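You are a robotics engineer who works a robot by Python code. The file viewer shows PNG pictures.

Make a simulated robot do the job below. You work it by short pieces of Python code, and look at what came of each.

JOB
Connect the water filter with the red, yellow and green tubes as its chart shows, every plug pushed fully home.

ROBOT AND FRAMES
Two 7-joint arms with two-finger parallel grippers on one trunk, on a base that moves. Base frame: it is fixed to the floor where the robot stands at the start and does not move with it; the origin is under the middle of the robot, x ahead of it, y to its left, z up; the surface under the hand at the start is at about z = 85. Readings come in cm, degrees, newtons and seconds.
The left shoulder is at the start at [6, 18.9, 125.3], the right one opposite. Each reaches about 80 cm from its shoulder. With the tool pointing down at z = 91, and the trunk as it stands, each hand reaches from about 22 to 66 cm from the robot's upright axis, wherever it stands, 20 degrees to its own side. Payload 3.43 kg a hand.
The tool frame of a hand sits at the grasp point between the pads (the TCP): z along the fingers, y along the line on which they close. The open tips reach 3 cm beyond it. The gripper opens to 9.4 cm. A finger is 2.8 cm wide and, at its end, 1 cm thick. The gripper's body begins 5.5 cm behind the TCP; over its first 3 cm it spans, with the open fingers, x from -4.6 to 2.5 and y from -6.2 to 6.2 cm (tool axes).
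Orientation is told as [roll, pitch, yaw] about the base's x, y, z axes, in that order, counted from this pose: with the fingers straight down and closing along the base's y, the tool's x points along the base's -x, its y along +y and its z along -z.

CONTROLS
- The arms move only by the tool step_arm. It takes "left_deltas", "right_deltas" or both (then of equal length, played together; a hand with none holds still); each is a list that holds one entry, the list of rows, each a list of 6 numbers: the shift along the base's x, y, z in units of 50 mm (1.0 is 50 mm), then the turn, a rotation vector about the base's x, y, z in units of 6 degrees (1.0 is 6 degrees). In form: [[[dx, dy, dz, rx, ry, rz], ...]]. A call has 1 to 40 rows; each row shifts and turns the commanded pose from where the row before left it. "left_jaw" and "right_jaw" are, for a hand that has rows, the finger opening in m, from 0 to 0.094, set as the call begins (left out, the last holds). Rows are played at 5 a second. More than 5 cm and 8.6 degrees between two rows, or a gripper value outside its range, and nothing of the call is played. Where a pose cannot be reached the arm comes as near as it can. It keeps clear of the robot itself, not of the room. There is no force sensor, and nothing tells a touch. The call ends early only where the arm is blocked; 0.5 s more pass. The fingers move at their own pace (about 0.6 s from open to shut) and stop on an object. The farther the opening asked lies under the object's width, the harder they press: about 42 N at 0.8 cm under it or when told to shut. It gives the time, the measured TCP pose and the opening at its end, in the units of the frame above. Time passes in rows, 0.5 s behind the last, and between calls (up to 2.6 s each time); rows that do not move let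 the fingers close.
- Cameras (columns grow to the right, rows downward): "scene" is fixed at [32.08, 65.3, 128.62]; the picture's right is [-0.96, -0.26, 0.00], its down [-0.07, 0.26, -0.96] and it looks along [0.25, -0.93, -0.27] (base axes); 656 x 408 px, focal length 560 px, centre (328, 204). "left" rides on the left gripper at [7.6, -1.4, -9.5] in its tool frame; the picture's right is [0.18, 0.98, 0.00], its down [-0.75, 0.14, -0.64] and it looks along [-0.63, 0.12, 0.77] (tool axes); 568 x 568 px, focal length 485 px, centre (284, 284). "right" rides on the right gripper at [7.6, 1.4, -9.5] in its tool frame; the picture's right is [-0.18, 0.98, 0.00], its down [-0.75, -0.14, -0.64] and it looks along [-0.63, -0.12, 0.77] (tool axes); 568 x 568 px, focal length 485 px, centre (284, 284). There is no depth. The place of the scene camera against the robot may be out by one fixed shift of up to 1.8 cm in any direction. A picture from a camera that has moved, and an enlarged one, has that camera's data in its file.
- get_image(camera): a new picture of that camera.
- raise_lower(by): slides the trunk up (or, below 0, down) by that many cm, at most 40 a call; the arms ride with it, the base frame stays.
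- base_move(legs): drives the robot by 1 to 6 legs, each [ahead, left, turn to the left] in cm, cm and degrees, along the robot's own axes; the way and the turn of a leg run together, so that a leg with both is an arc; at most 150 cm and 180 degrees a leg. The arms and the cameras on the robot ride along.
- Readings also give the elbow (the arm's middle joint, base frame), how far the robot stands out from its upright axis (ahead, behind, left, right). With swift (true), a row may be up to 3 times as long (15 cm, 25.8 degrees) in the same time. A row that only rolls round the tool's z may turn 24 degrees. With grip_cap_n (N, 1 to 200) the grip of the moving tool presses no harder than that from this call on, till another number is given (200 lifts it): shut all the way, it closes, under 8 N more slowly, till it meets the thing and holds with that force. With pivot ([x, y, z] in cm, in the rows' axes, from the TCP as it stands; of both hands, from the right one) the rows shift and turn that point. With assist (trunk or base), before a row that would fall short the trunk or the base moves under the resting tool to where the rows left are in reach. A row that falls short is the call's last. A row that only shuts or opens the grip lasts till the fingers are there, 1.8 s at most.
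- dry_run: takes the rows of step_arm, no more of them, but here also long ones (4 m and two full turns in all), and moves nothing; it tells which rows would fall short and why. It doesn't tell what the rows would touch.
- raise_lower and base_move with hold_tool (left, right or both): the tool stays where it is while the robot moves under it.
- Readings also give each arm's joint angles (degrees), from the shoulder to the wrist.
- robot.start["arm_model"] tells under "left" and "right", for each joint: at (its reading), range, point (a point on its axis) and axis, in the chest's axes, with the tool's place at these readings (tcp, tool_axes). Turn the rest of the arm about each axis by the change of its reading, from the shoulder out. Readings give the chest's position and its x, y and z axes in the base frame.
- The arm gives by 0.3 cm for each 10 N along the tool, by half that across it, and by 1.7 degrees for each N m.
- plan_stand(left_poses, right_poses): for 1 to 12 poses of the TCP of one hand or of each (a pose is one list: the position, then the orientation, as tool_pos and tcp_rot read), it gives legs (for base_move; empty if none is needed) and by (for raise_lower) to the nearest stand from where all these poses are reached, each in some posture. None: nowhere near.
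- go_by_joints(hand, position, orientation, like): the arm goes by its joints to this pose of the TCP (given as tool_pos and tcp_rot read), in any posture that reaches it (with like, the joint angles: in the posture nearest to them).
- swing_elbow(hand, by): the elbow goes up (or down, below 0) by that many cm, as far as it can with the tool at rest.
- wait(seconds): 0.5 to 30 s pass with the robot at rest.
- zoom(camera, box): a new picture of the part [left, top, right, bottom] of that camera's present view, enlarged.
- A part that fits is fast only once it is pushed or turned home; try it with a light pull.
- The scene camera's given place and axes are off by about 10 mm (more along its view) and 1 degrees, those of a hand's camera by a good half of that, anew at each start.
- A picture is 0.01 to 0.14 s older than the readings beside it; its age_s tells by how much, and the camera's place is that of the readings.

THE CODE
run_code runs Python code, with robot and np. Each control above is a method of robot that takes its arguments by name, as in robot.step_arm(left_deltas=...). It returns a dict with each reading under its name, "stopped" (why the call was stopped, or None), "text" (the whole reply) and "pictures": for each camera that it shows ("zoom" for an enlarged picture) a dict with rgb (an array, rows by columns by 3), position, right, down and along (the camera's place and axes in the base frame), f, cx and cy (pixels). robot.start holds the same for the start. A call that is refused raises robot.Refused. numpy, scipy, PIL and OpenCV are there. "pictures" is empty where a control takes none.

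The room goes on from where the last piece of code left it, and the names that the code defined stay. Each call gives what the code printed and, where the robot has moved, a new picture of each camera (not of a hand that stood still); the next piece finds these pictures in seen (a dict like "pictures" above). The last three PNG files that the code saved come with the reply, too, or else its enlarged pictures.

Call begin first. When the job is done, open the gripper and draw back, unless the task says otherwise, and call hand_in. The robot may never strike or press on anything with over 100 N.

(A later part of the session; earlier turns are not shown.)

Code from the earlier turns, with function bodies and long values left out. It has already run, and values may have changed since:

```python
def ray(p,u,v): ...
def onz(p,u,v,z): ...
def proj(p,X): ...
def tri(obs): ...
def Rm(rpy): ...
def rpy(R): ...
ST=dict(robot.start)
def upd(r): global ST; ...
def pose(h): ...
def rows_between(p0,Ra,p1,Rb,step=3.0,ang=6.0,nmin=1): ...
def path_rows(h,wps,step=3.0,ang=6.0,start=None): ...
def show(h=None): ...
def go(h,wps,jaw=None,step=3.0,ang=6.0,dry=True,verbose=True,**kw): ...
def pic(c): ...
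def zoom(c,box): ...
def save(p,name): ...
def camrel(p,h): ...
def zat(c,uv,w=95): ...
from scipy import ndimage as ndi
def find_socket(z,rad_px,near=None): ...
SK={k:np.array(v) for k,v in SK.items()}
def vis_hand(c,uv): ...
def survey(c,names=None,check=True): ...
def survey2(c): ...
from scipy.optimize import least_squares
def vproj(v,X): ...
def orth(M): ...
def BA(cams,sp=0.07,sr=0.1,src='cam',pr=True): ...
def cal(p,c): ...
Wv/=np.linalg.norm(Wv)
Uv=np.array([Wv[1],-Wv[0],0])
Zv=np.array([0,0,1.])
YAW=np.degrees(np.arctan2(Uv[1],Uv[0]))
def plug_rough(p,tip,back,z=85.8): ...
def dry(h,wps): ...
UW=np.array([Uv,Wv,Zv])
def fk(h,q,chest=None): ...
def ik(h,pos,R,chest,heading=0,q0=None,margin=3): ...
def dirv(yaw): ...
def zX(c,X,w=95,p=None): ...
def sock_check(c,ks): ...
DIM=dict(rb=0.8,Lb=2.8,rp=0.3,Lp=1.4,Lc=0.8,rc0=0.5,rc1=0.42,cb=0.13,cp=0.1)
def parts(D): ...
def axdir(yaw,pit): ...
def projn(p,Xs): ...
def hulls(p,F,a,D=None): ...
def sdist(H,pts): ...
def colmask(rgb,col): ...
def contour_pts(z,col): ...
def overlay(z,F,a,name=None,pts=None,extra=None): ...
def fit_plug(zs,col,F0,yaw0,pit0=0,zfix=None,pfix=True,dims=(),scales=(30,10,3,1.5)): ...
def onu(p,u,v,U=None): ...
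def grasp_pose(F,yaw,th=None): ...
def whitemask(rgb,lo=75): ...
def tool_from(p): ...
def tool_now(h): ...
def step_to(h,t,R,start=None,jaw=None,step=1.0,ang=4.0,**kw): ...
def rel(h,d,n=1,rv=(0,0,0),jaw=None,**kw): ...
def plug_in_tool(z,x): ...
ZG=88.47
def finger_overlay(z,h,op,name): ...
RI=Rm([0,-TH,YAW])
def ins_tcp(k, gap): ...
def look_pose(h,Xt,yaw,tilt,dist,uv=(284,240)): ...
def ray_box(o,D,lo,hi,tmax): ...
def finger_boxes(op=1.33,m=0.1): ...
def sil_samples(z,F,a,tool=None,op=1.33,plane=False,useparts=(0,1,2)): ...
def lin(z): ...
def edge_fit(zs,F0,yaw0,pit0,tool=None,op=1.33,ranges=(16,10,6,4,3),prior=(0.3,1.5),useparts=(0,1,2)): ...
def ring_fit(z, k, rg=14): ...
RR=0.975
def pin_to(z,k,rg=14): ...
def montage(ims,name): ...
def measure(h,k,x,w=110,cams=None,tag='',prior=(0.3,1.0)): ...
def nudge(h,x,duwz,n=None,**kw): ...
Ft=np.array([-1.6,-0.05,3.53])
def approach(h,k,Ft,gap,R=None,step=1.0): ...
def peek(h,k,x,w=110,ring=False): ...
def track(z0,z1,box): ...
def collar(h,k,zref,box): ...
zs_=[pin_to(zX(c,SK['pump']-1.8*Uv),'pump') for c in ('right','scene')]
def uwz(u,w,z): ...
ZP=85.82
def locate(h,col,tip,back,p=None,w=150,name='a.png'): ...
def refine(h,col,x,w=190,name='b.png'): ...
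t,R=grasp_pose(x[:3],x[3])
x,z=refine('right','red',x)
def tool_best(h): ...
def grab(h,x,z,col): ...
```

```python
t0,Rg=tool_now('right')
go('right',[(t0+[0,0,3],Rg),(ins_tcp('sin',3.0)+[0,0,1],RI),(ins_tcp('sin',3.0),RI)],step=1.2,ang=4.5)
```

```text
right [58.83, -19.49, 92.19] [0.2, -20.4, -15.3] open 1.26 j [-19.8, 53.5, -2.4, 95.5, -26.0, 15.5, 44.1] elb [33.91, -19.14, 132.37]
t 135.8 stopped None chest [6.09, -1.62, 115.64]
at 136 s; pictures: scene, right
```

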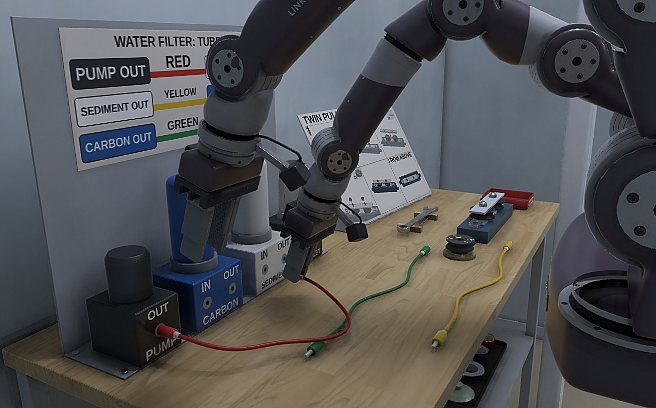

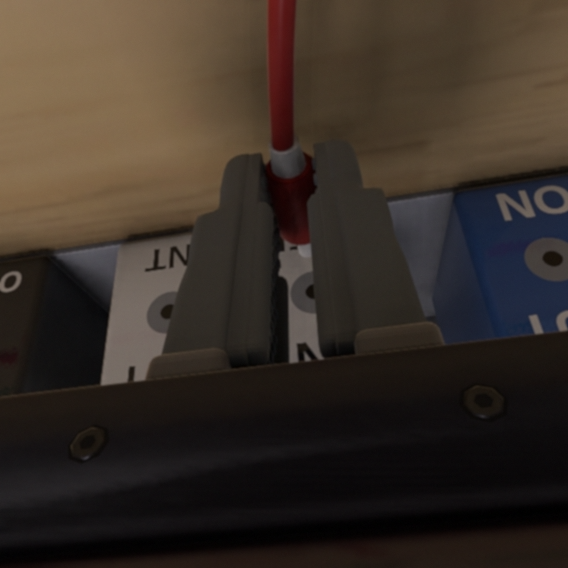

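```python
def ring_fit(z,k,rg=14,tool=None,x=None,op=1.3):
    im=lin(z); t=np.linspace(0,2*np.pi,160,endpoint=False); sh=np.zeros(2)
    Xw=SK[k]+RR*(np.outer(np.cos(t),Wv)+np.outer(np.sin(t),Zv))
    uv0=projn(z,Xw); c=projn(z,SK[k][None])[0]
    tg=np.roll(uv0,-1,0)-np.roll(uv0,1,0); Nn=np.c_[tg[:,1],-tg[:,0]]; Nn/=np.linalg.norm(Nn,axis=1)[:,None]
    Nn*=np.sign(((uv0-c)*Nn).sum(1))[:,None]; ok=np.ones(len(t),bool)
    if tool is not None:
        ol=tool[1].T@(z['position']-tool[0]); D=(Xw-z['position'])@tool[1]
        for lo,hi in finger_boxes(op): ok&=~ray_box(ol,D,lo,hi,1.0)
    if x is not None:
        for P,H in hulls(z,x[:3],axdir(*x[3:5])): ok&=sdist(H,uv0)>6
    uv0,Nn=uv0[ok],Nn[ok]
    if len(uv0)<15: return sh,len(uv0),-1
    for r in (rg,rg/2,3):
        uv=uv0+sh; ks=np.arange(-r-3,r+3.01,0.25); P=uv[:,None,:]+ks[None,:,None]*Nn[:,None,:]
        pr=np.stack([ndi.map_coordinates(im[...,c_],[P[...,1]-.5,P[...,0]-.5],order=1,mode='nearest') for c_ in range(3)],-1)
        g=np.linalg.norm(ndi.gaussian_filter1d(pr,4,axis=1,order=1),axis=2)[:,12:-12]; dd=ks[12:-12][np.argmax(g,1)]
        s=least_squares(lambda v:Nn@v-dd,[0,0],loss='cauchy',f_scale=max(0.7,r/5)); sh+=s.x
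    return sh,len(uv0),round(float(np.median(np.abs(s.fun))),2)
RR=0.968
def pin_to(z,k,rg=14,**kw):
    sh,e,m=ring_fit(z,k,rg,**kw); print(' ring',z['cam'],sh,e,m); return dict(z,cx=z['cx']+sh[0],cy=z['cy']+sh[1])
def ringpts(z,k):
    t=np.linspace(0,2*np.pi,12,endpoint=False); return list(projn(z,SK[k]+RR*(np.outer(np.cos(t),Wv)+np.outer(np.sin(t),Zv))))+[proj(z,SK[k])]
def measure(h,k,x,w=110,cams=None,prior=(0.3,1.0),ranges=(16,10,6,4,3)):
    o='right' if h=='left' else 'left'; cams=cams or [o,'scene']
    tool=tool_now(h); mid=(SK[k]+x[:3]-1.0*Uv)/2; zs=[]
    for c in cams:
        if c==h: z=zX(c,x[:3]-0.3*Uv,w=190); tl_=tool_from(z)
        else: z=zX(c,mid,w=w); tl_=tool
        zs.append(pin_to(z,k,tool=tl_,x=x))
    xn,q,E=edge_fit(zs,x[:3],x[3],x[4],tool=tool,op=1.33,prior=prior,ranges=ranges)
    tip=xn[:3]+DIM['Lp']*axdir(*xn[3:5])
    print('F',UW@(xn[:3]-SK[k]),'tip',UW@(tip-SK[k]),'dyaw %.2f pit %.2f'%(xn[3]-YAW,xn[4]),q)
    print('  in tool',tool[1].T@(xn[:3]-tool[0]),'tool uwz',UW@(tool[0]-SK[k]))
    for z,e,n in zip(zs,E,'abc'): overlay(z,xn[:3],axdir(*xn[3:5]),n+'.png',e,extra=ringpts(z,k))
    return xn,UW@(tip-SK[k])
x=approach('right','sin',Ft,1.8)
x,tip=measure('right','sin',x,cams=['right','scene'])
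```

```text
right [60.05, -19.94, 92.32] [-0.2, -19.9, -15.2] open 1.26 j [-19.2, 55.8, -3.8, 92.0, -21.7, 18.3, 38.9] elb [34.28, -19.55, 131.41]
t 136.6 stopped None chest [6.09, -1.63, 115.64]
 ring right [10.235 -3.204] 26 0.27
 ring scene [-0.006 -0.088] 160 0.26
F [-3.202 -0.029  0.083] tip [-1.802 -0.042  0.067] dyaw -0.52 pit -0.68 [(82, 0.45), (30, 1.39)]
  in tool [-1.649 -0.131  3.409] tool uwz [-5.915  0.118  2.724]
at 137 s; pictures: scene, right, a.png, b.png
```

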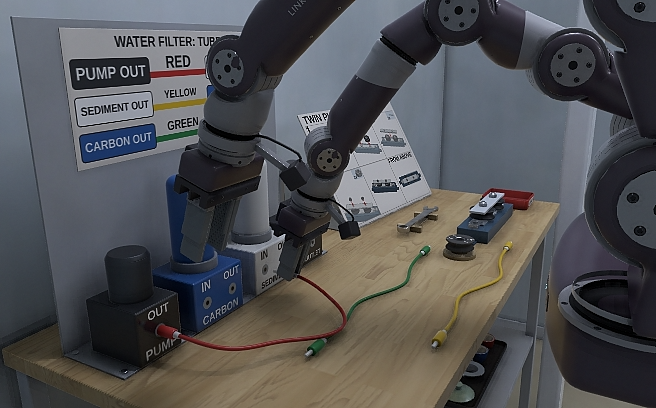

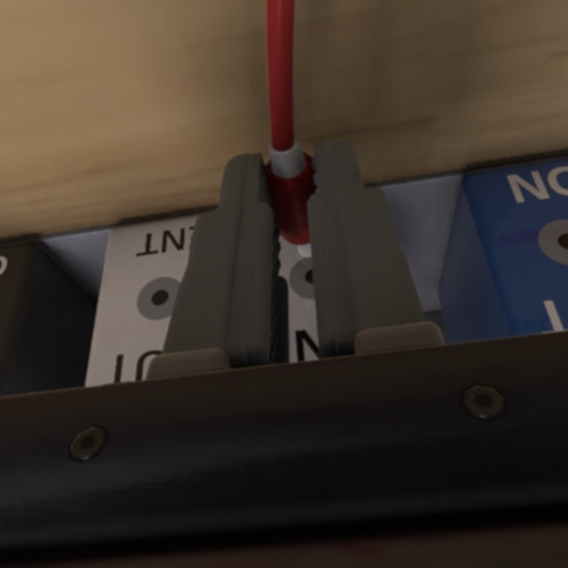

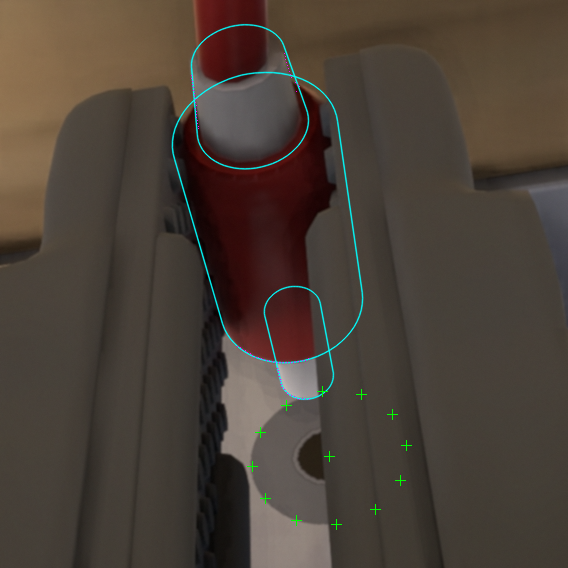

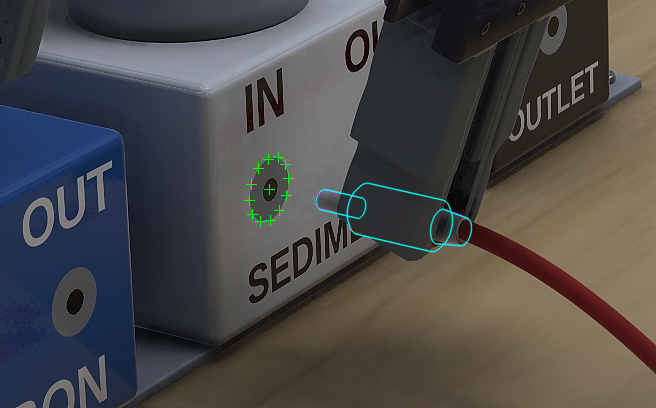

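```python
tv,Rv,cp=look_pose('left',SK['sin']-1.5*Uv,YAW-68,25,31)
print(UW@tv,UW@cp)
r=go('left',[(tv+[0,0,4],Rv),(tv,Rv)],jaw=0.07)
x,tip=measure('right','sin',x,cams=['right','left'])
```

```text
[60.039 10.684 99.431] [ 54.71   19.828 105.223]
left [60.53, -5.18, 99.52] [0.0, -25.2, -83.1] open 7.02 j [-0.1, 22.6, 42.1, 67.5, 35.1, 43.4, -92.9] elb [37.72, 9.55, 133.9]
t 140.0 stopped None chest [6.08, -1.49, 115.5]
 ring right [ 9.754 -3.566] 20 0.22
 ring left [-4.641  4.78 ] 160 0.95
F [-3.165 -0.033  0.061] tip [-1.765 -0.045  0.051] dyaw -0.48 pit -0.43 [(83, 0.44), (70, 0.49)]
  in tool [-1.683 -0.13   3.453] tool uwz [-5.926  0.113  2.732]
at 140 s; pictures: scene, left, a.png, b.png
```

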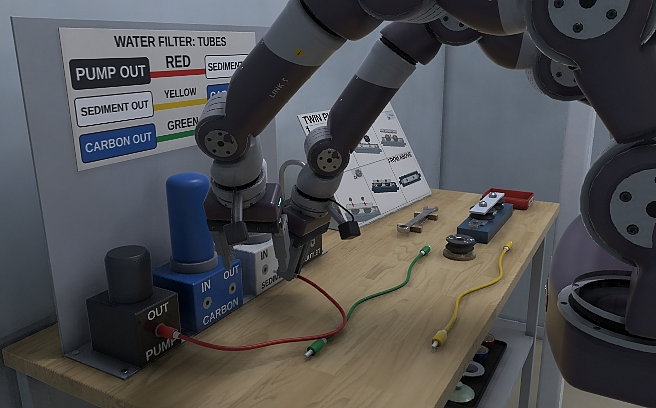

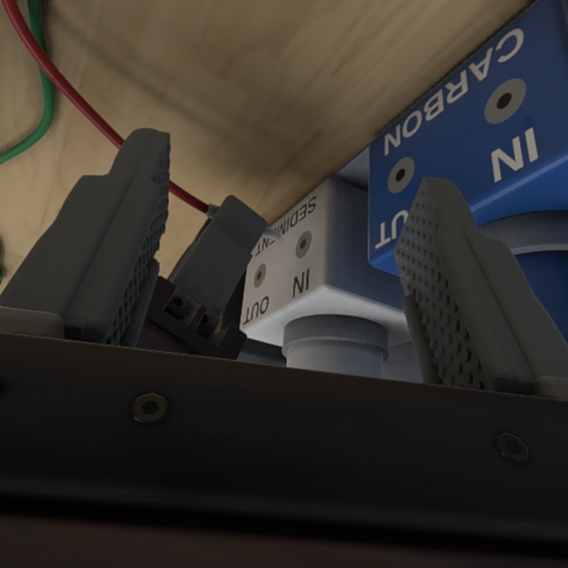

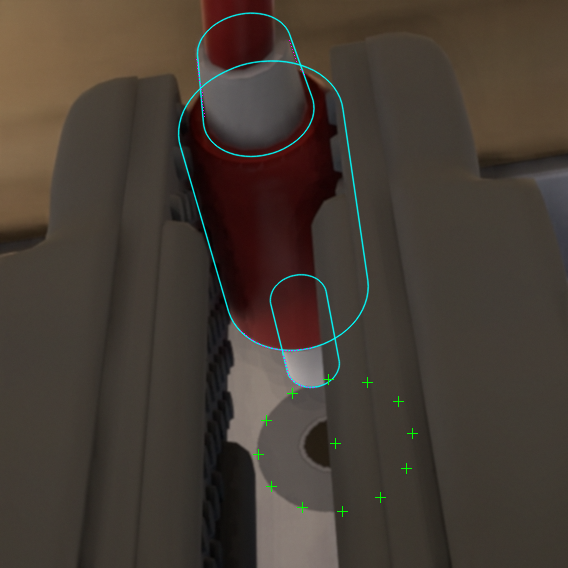

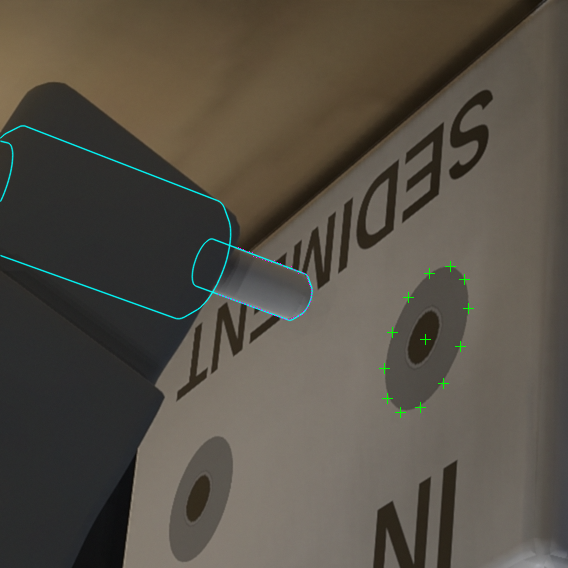

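```python
x=nudge('right',x,[-0.45-tip[0],-tip[1],-tip[2]])
x,tip=measure('right','sin',x,cams=['right','left'],ranges=(8,6,4,3)); show('right')
```

```text
ring right [-8.867  0.057] 28 0.36
 ring left [-3.422  2.313] 141 0.92
F [-1.842  0.115  0.146] tip [-0.442  0.117  0.139] dyaw 0.10 pit -0.31 [(97, 1.01), (75, 0.66)]
  in tool [-1.657  0.071  3.409] tool uwz [-4.558  0.059  2.79 ]
right [61.39, -20.15, 92.34] [0.0, -19.9, -15.3] open 1.26 j [-18.8, 57.9, -4.8, 88.5, -18.9, 20.5, 35.7] elb [34.81, -19.42, 130.94]
t 140.9 stopped None chest [6.09, -1.49, 115.5]
at 141 s; pictures: scene, right, a.png, b.png
```

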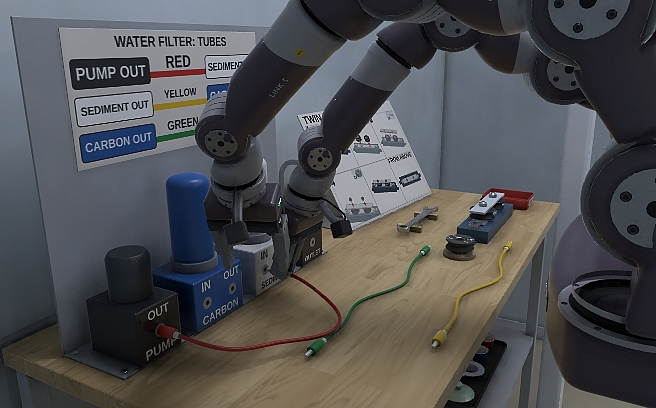

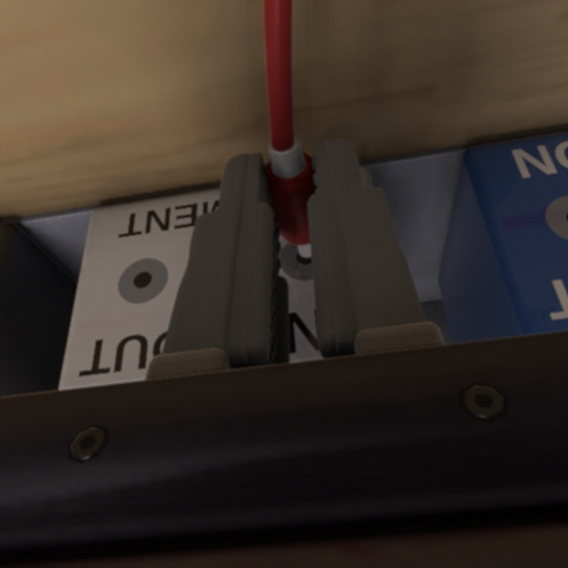

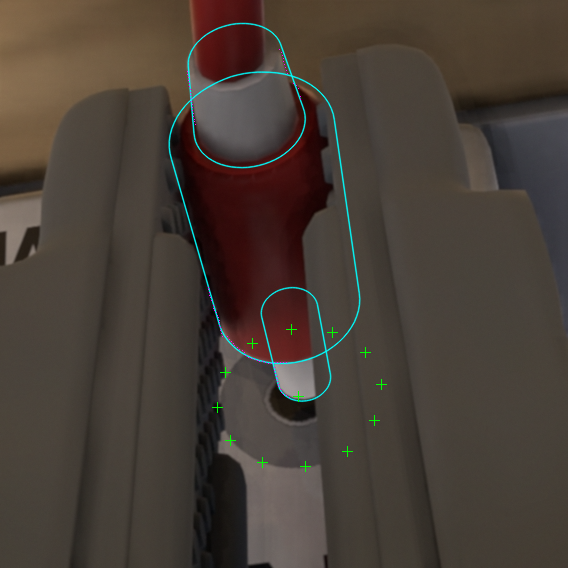

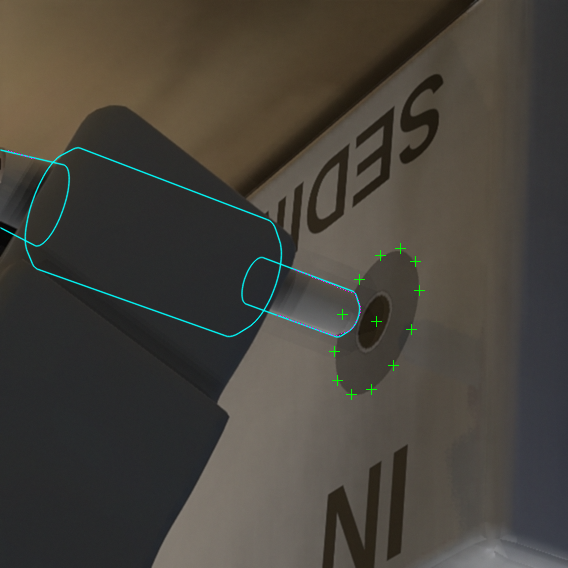

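```python
x=nudge('right',x,[0,-tip[1],-tip[2]])
x,tip=measure('right','sin',x,cams=['right','left'],ranges=(12,8,6,4,3)); show('right')
```

```text
ring right [ 5.99  -4.345] 18 0.23
 ring left [-3.956  2.177] 141 1.01
F [-1.861 -0.059 -0.079] tip [-0.461 -0.064 -0.086] dyaw -0.21 pit -0.29 [(83, 1.51), (72, 0.73)]
  in tool [-1.729 -0.095  3.454] tool uwz [-4.666  0.053  2.576]
right [61.42, -20.34, 92.12] [-0.1, -20.0, -15.2] open 1.26 j [-18.6, 58.0, -4.6, 88.6, -19.1, 20.1, 35.8] elb [34.88, -19.34, 130.71]
t 141.4 stopped None chest [6.08, -1.49, 115.5]
at 141 s; pictures: scene, a.png, b.png
```

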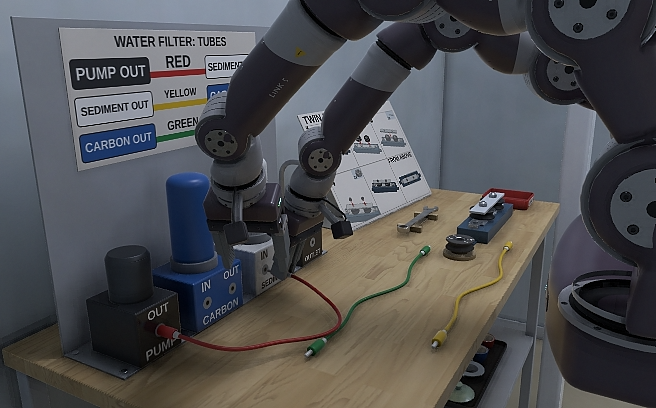

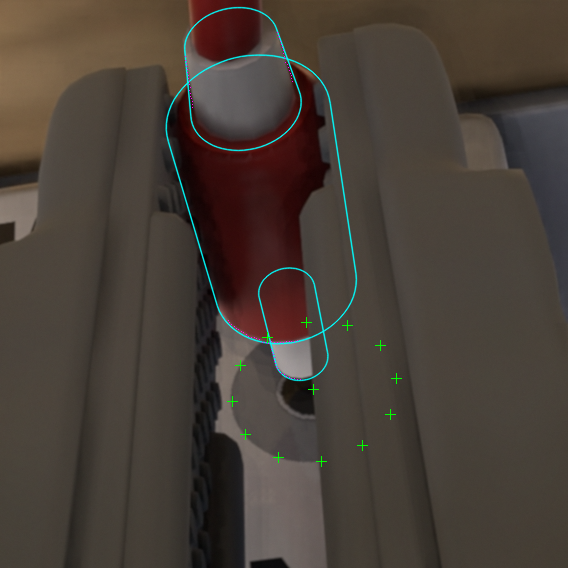

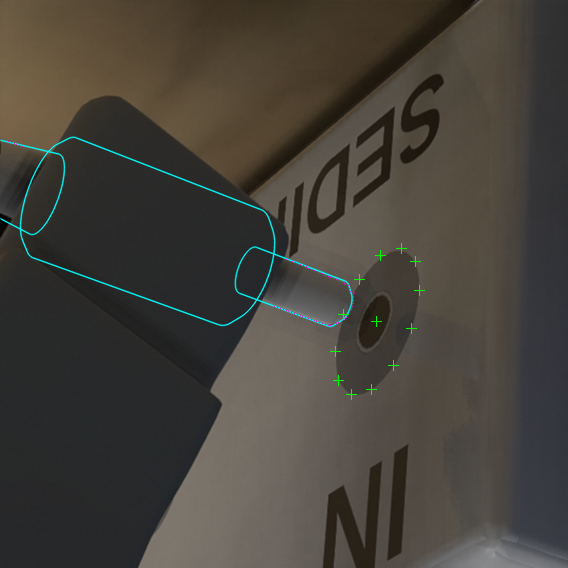

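```python
upd(robot.wait(seconds=1.0))
x,tip=measure('right','sin',x,cams=['right','left'],ranges=(8,6,4,3))
x=nudge('right',x,[0,-tip[1]*0.7,-tip[2]*0.7]); upd(robot.wait(seconds=1.0))
x,tip=measure('right','sin',x,cams=['right','left'],ranges=(12,8,6,4,3))
```

```text
ring right [ 6.443 -4.437] 20 0.18
 ring left [-3.79   2.159] 145 0.89
F [-1.873 -0.058 -0.072] tip [-0.473 -0.063 -0.079] dyaw -0.22 pit -0.31 [(83, 1.37), (71, 0.38)]
  in tool [-1.724 -0.099  3.444] tool uwz [-4.67   0.059  2.576]
 ring right [  2.075 -10.213] 22 0.34
 ring left [-4.634  4.207] 143 0.83
F [-1.799 -0.081 -0.013] tip [-0.399 -0.092 -0.023] dyaw -0.45 pit -0.40 [(83, 0.98), (72, 0.4)]
  in tool [-1.734 -0.055  3.363] tool uwz [-4.574 -0.005  2.559]
at 144 s; pictures: scene, a.png, b.png
```

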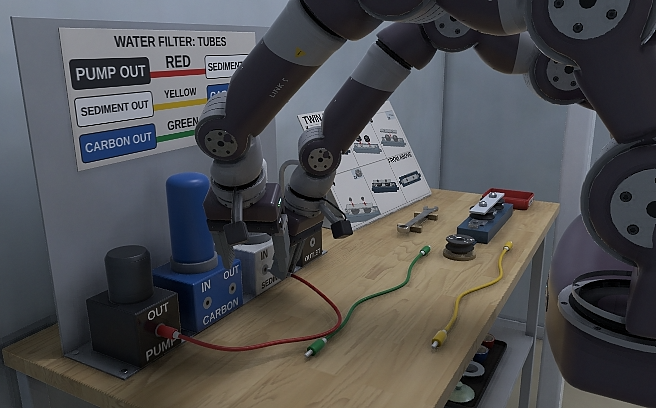

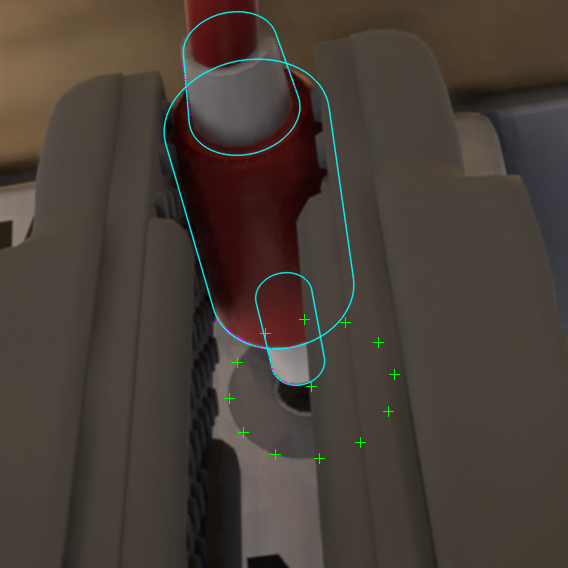

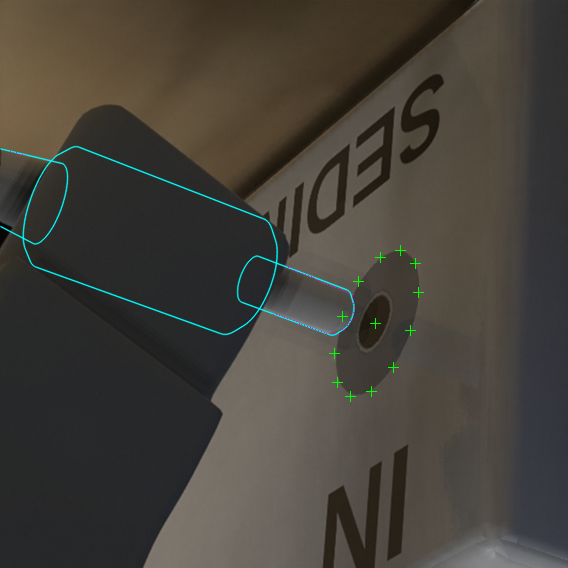

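```python
def peek(h,k,x,w=110):
    o='right' if h=='left' else 'left'
    t,R=tool_now(h); tr,Rr2=pose(h)
    print('tool uwz cam',UW@(t-SK[k]),'read',UW@(tr-SK[k]),rpy(R),'open',ST[h+'_opening'],'cmd F',UW@(x[:3]-SK[k]))
    z1=zX(o,SK[k]-1.8*Uv,w=w); z2=zX(h,t+R@np.array([-0.7,0,3.2]),w=170)
    overlay(z1,SK[k],Uv,'a.png'); save(z2,'b.png')
    return z1,z2
x=nudge('right',x,[0.85,0.05,0.02],n=5)
ims=peek('right','sin',x)
```

```text
tool uwz cam [-3.864  0.111  2.532] read [-3.71   0.007  2.613] [ -0.232 -19.843 -15.374] open 1.26 cmd F [-0.949 -0.031  0.007]
at 145 s; pictures: scene, right, a.png, b.png
```

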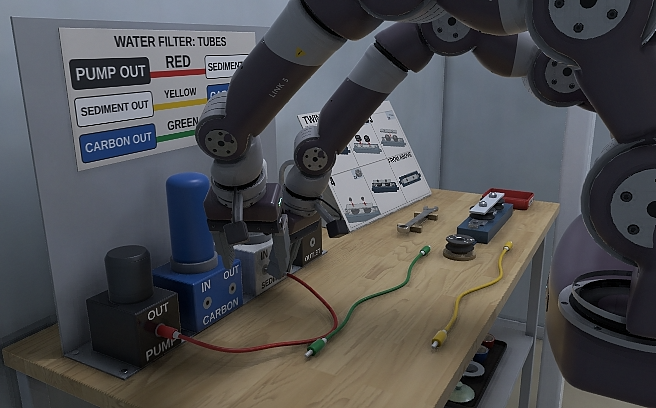

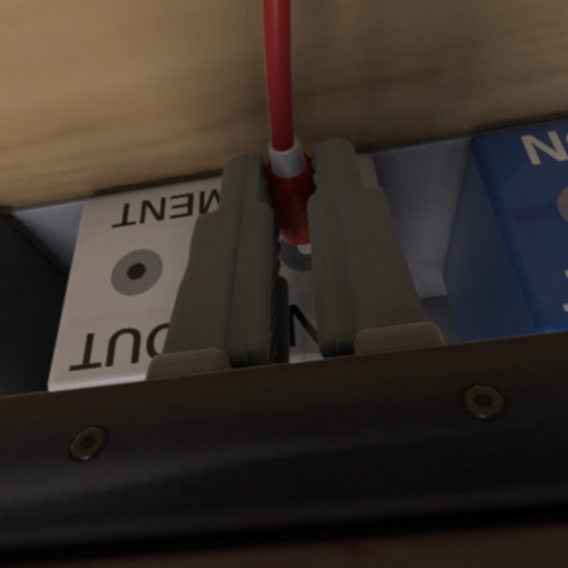

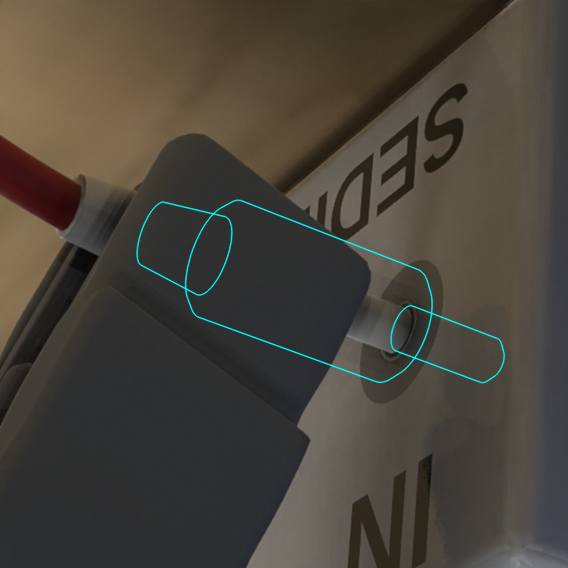

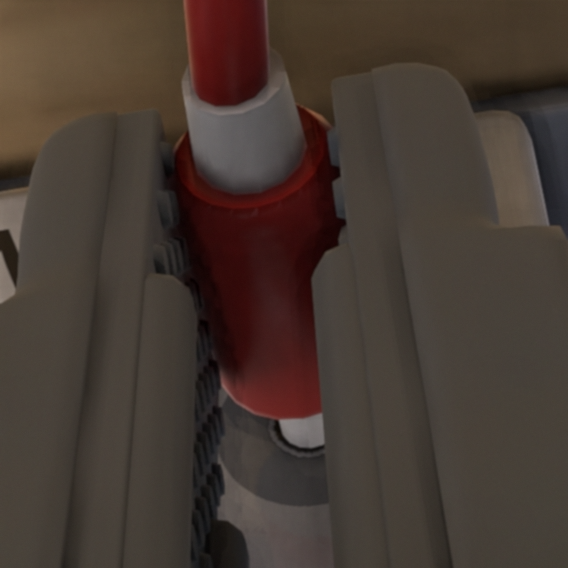

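```python
def collar_ref(h,k,xoff):
    o='right' if h=='left' else 'left'
    z=zX(o,SK[k]-1.8*Uv,w=110); c=proj(z,SK[k]+(xoff-3.45)*Uv)
    return z,(int(c[0]-32),int(c[1]-42),int(c[0]+32),int(c[1]+42))
def face_box(z,k):
    c=proj(z,SK[k]+np.array([0,0,-2.4])); return (int(c[0]-45),int(c[1]-50),int(c[0]+45),int(c[1]+30))
def collar(h,k,zref,box):
    z=zX(zref['cam'],SK[k]-1.8*Uv,w=110); du=proj(zref,SK[k]-3*Uv)-proj(zref,SK[k]-4*Uv)
    s,m=track(zref,z,box); s2,m2=track(zref,z,face_box(zref,k))
    print('collar',s,m,'face',s2,m2,'net %.3f'%((s-s2)@du/(du@du))); return z
zref,box=collar_ref('right','sin',-1.0)
for d in (0.95,0.3,0.2,0.2):
    x=nudge('right',x,[d,0,0],n=int(max(3,d/0.15))); print('cmd F %.2f'%((x[:3]-SK['sin'])@Uv),end=' ')
    collar('right','sin',zref,box)
ims=peek('right','sin',x)
```

```text
cmd F 0.00 collar [50.5 20.1] 0.98 face [ 5.5 -1.9] 0.99 net 0.637
cmd F 0.30 collar [71.3 31.1] 0.96 face [-0.7  0.1] 0.99 net 1.001
cmd F 0.50 collar [81.5 34.1] 0.95 face [ 1.5 -0.9] 0.98 net 1.114
cmd F 0.70 collar [88.2 33.1] 0.95 face [ 7.2 -1.9] 0.99 net 1.126
tool uwz cam [-2.65   0.035  2.721] read [-2.566 -0.047  2.643] [ -0.337 -19.157 -14.912] open 1.26 cmd F [ 0.701 -0.031  0.007]
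at 149 s; pictures: scene, right, a.png, b.png
```

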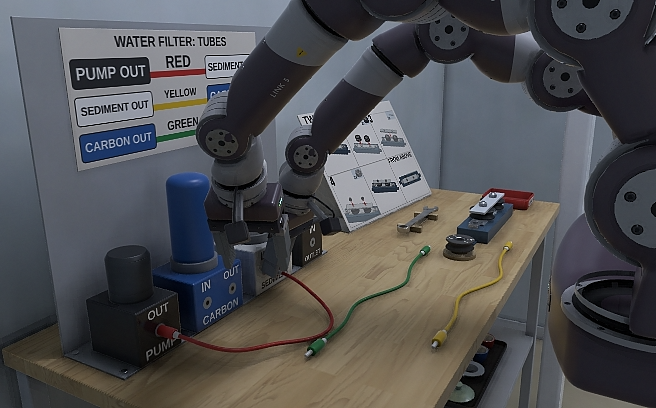

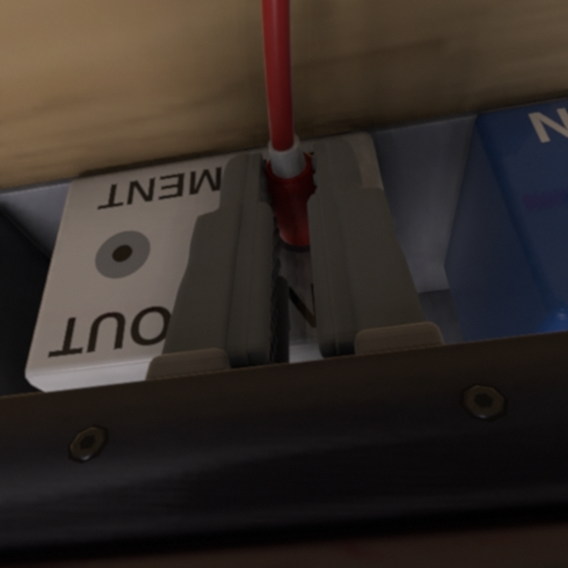

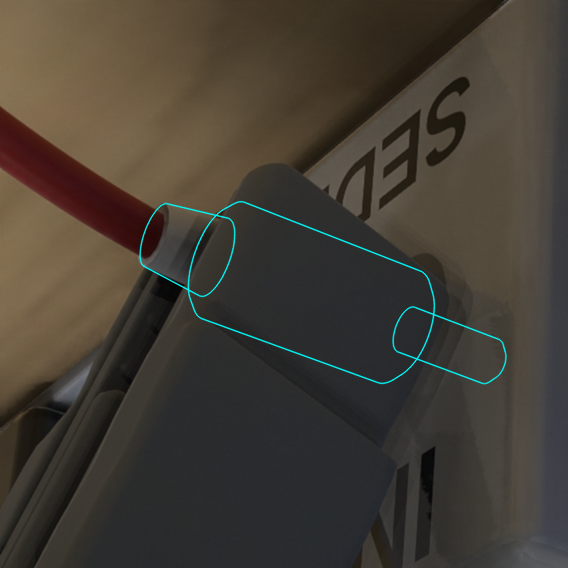

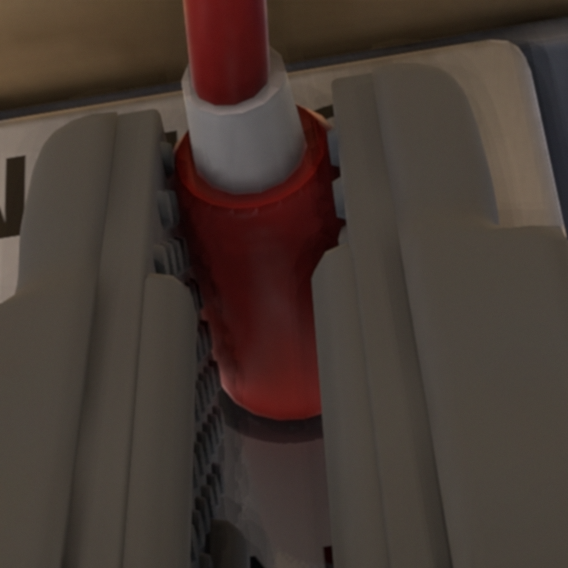

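```python
def finish(h,k,x,jaw=0.032):
    zref,box=collar_ref(h,k,0)
    c=(x[:3]-SK[k])@Uv
    for tgt in (-0.1,0.6,0.2):
        x=nudge(h,x,[tgt-c,0,0],n=3); c=tgt; print('cmd F %.2f'%c,end=' '); collar(h,k,zref,box)
    rel(h,[0,0,0],n=3,jaw=jaw)
    rel(h,-1.8*Uv+[0,0,5],n=5); show(h)
    o=zref['cam']; xh=np.r_[SK[k],YAW,0]
    z=pin_to(zX(o,SK[k]-1.8*Uv),k,x=xh); overlay(z,SK[k],Uv,'a.png'); save(z,'b.png')
finish('right','sin',x)
```

```text
cmd F -0.10 collar [-17.5  -2.1] 0.99 face [-14.5   0.9] 0.99 net -0.050
cmd F 0.60 collar [-0.2  0. ] 0.99 face [-0.2  1. ] 0.99 net -0.005
cmd F 0.20 collar [-12.2   0.2] 0.98 face [-10.2   2.2] 0.99 net -0.033
right [61.68, -20.17, 97.1] [0.0, -19.8, -15.1] open 3.16 j [-18.6, 52.8, -6.0, 88.8, -14.3, 26.2, 30.5] elb [33.15, -19.91, 133.42]
t 154.4 stopped None chest [6.17, -1.62, 115.43]
 ring left [-12.557  -8.356] 88 0.56
at 154 s; pictures: scene, right, a.png, b.png
```

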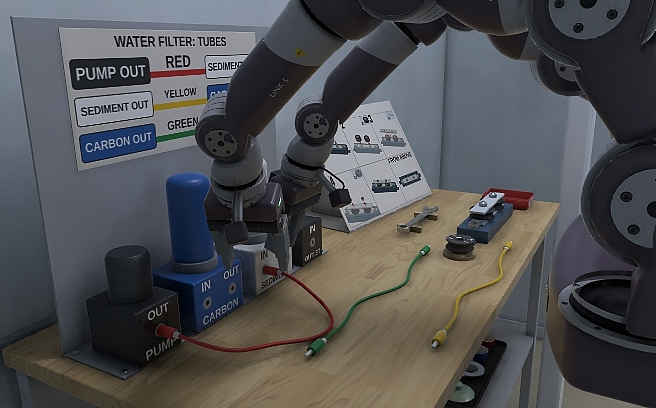

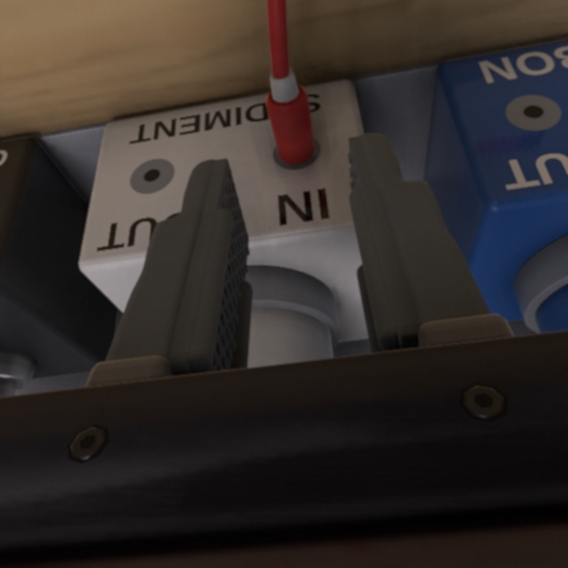

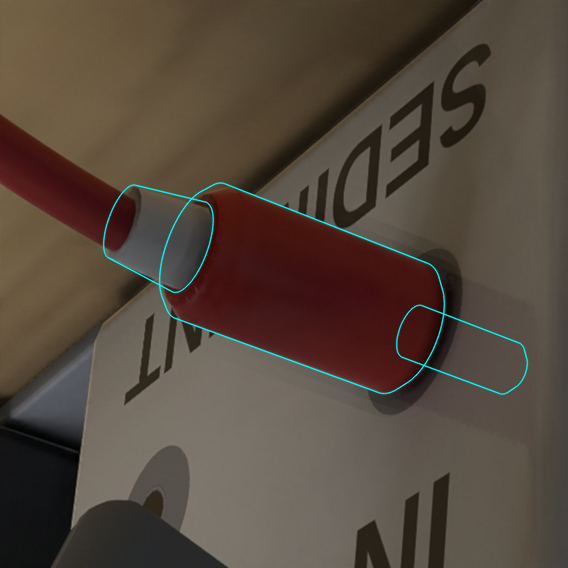

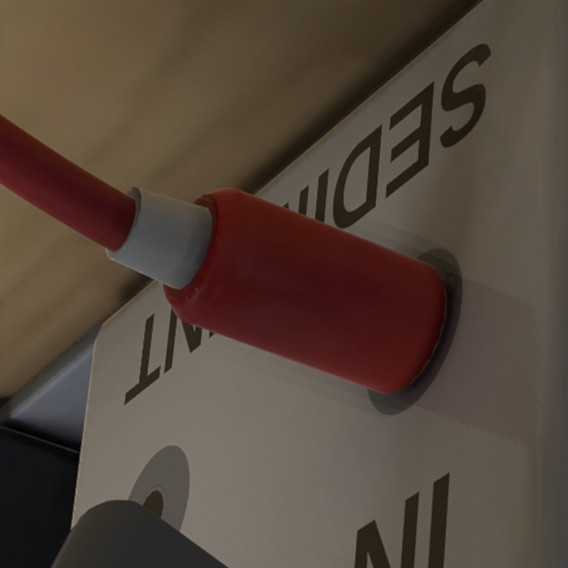

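```python
go('left',[(uwz(55,14,106),[0,-15,YAW-30]),(uwz(44,8,108),[0,-5,YAW])])
go('right',[(uwz(58,-12,106),RI),(uwz(40,-32,110),[0,0,YAW])])
```

```text
left [44.91, -3.61, 107.82] [0.4, -5.2, -15.0] open 7.02 j [-19.9, -5.9, 36.6, 101.1, -3.1, 43.3, 22.2] elb [24.25, 9.92, 143.73]
t 157.5 stopped None chest [6.09, -1.66, 116.07]
right [30.17, -41.2, 109.95] [0.2, -0.1, -15.1] open 3.16 j [25.3, 11.6, -3.9, 126.5, 0.3, 45.7, -25.6] elb [13.51, -26.75, 146.91]
t 161.6 stopped None chest [5.91, -1.6, 116.07]
at 162 s; pictures: scene, right, left
```

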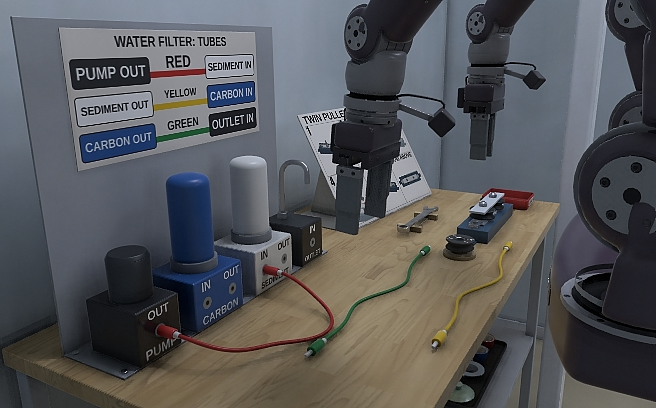

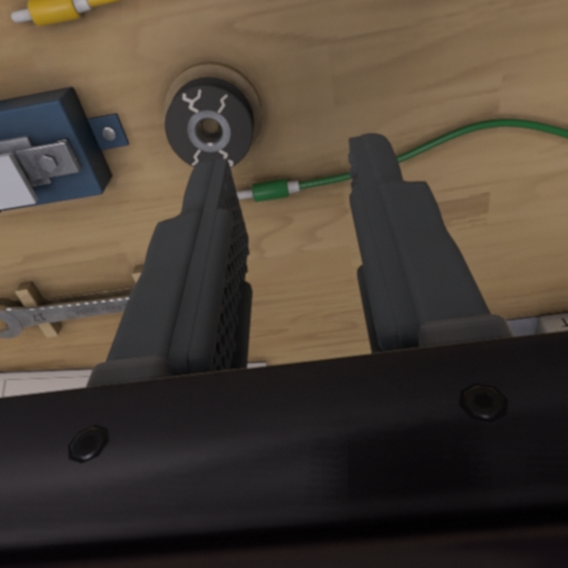

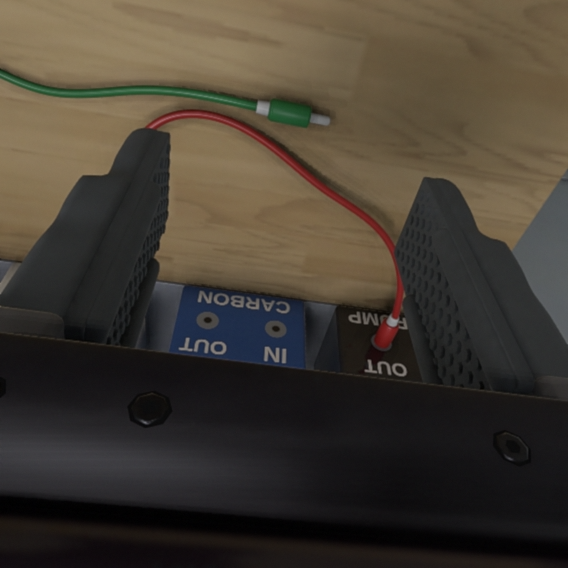

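```python
pl=cal(seen['left'],'left'); pr=cal(seen['right'],'right'); ps=cal(seen['scene'],'scene')
def uw(p,pts,z=85.4): return np.array([(UW@onz(p,*q,z))[:2] for q in pts]).round(1).tolist()
print('red',uw(pl,[(160,121),(200,114),(250,131),(300,168),(360,213)]))
print('green',uw(pl,[(330,121),(258,106),(200,95),(140,90),(60,93),(0,74)]),uw(pr,[(568,134),(500,123),(440,140),(400,157),(300,186),(238,195)]))
print('yelR',uw(pr,[(11,17),(88,3)],85.8))
print('pulley',uw(pr,[(212,112),(262,112),(212,64)],86),'base',uw(pr,[(72,88),(111,180),(128,145)],86),'wrench',uw(pr,[(138,268)],86))
print('yellow',uw(ps,[(433,349),(445,329),(455,315),(460,297),(480,288),(500,277),(501,260),(505,251),(511,241)],85.6))
```

```text
red [[53.5, 0.6], [52.4, 3.3], [53.0, 6.8], [55.3, 10.8], [58.4, 16.4]]
green [[51.3, 12.1], [51.1, 7.1], [51.1, 3.2], [51.5, -0.7], [52.7, -6.0], [52.1, -9.6]] [[50.7, -12.8], [48.9, -17.8], [49.5, -22.0], [50.3, -25.0], [51.4, -32.8], [51.3, -37.8]]
yelR [[36.5, -48.6], [36.6, -43.6]]
pulley [[44.3, -37.9], [44.9, -34.5], [41.3, -37.1]] base [[41.1, -46.7], [48.0, -46.9], [45.6, -44.6]] wrench [[56.4, -47.9]]
yellow [[36.5, 0.6], [36.9, -5.9], [37.0, -11.2], [38.3, -18.1], [36.3, -23.5], [34.3, -30.3], [36.2, -39.0], [36.7, -44.6], [37.0, -51.5]]
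at 162 s; pictures: none, as the robot has not moved
```

```python
go('left',[(uwz(50,34,108),[0,-15,YAW])],jaw=0.07)
Fy=uwz(36.5,-0.9,ZP); t,R=grasp_pose(Fy,76)
r=go('right',[(uwz(40,-16,104),[0,-15,YAW+30]),(t+[0,0,10],R),(t+[0,0,5],R)],jaw=0.04)
```

```text
left [57.08, 19.97, 107.82] [-0.1, -14.8, -15.4] open 7.02 j [25.2, 1.8, 35.7, 92.7, 10.7, 36.6, -33.3] elb [29.15, 17.4, 142.56]
t 164.0 stopped None chest [5.91, -1.55, 116.26]
right [34.51, -12.94, 93.43] [0.1, -19.8, 76.3] open 3.99 j [-18.6, 0.6, 56.3, 107.5, 64.6, 21.1, -134.6] elb [22.18, -20.64, 138.15]
t 168.2 stopped None chest [6.08, -1.56, 116.19]
at 168 s; pictures: scene, right, left
```

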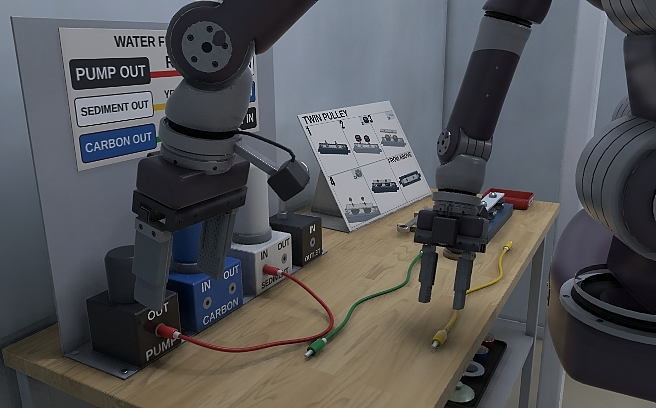

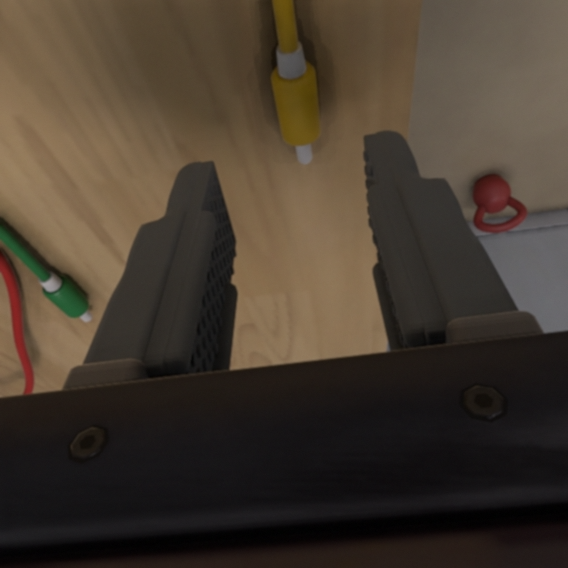

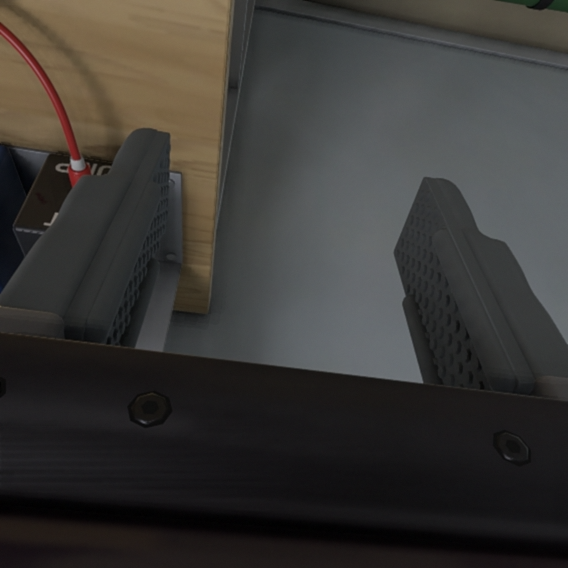

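```python
x,z=locate('right','yellow',(305,162),(289,50),w=190)
t,R=grasp_pose(x[:3],x[3])
step_to('right',t+[0,0,3.0],R,start=tool_from(z)); show('right')
x,z=refine('right','yellow',x)
```

```text
plug [35.038 -9.458 85.816 74.938 -0.013] uwz [36.292 -0.025 85.816] [(383, 1.33)]
right [34.38, -12.1, 91.26] [0.1, -19.8, 74.9] open 3.99 j [-20.6, 0.6, 62.8, 102.5, 70.3, 19.7, -137.4] elb [22.52, -19.75, 136.12]
t 169.3 stopped None chest [6.07, -1.56, 116.19]
plug [35.027 -9.581 85.814 74.441 -0.005] uwz [36.313 -0.146 85.814] [(394, 1.8)]
at 169 s; pictures: scene, right, a.png, b.png
```

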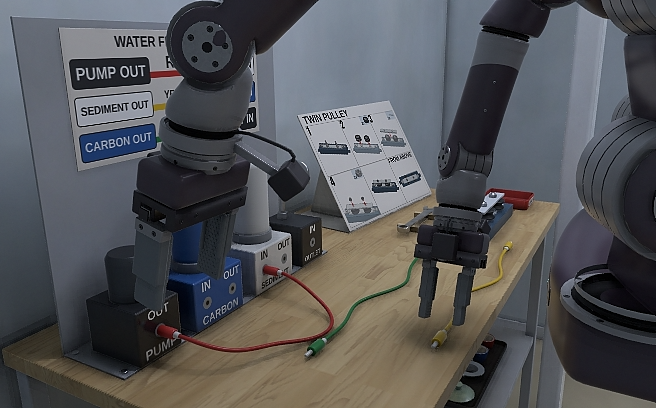

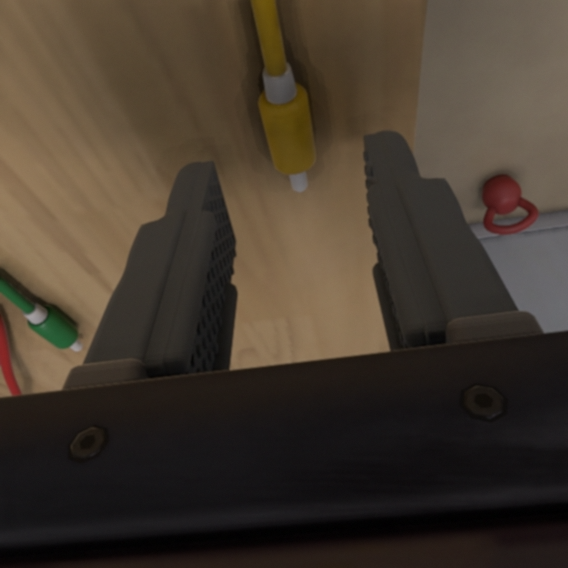

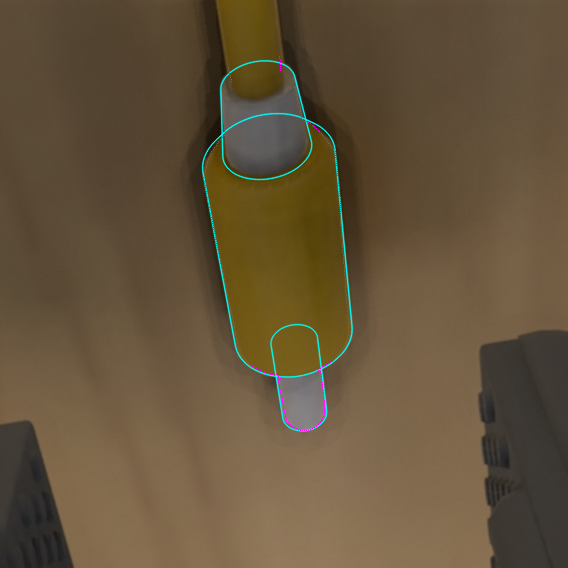

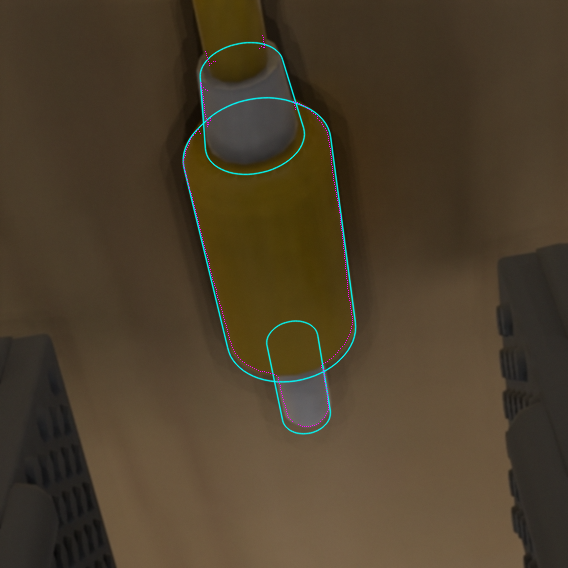

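```python
ok=grab('right',np.r_[x[:3],74.7,0],z,'yellow')
if ok and 1.1<ST['right_opening']<1.5:
    rel('right',[0,0,2.5],n=3)
    t0,Rg=tool_now('right')
    go('right',[(t0+uwz(1.5,15,0.5),Rg)],step=1.2)
```

```text
plug [ 34.874 -10.437  85.819  72.525   0.004] uwz [36.388 -1.013 85.819] [(238, 2.58)]
final shift [-0.085 -0.514 -1.017]
large shift, stop
at 171 s; pictures: scene, right, a.png
```

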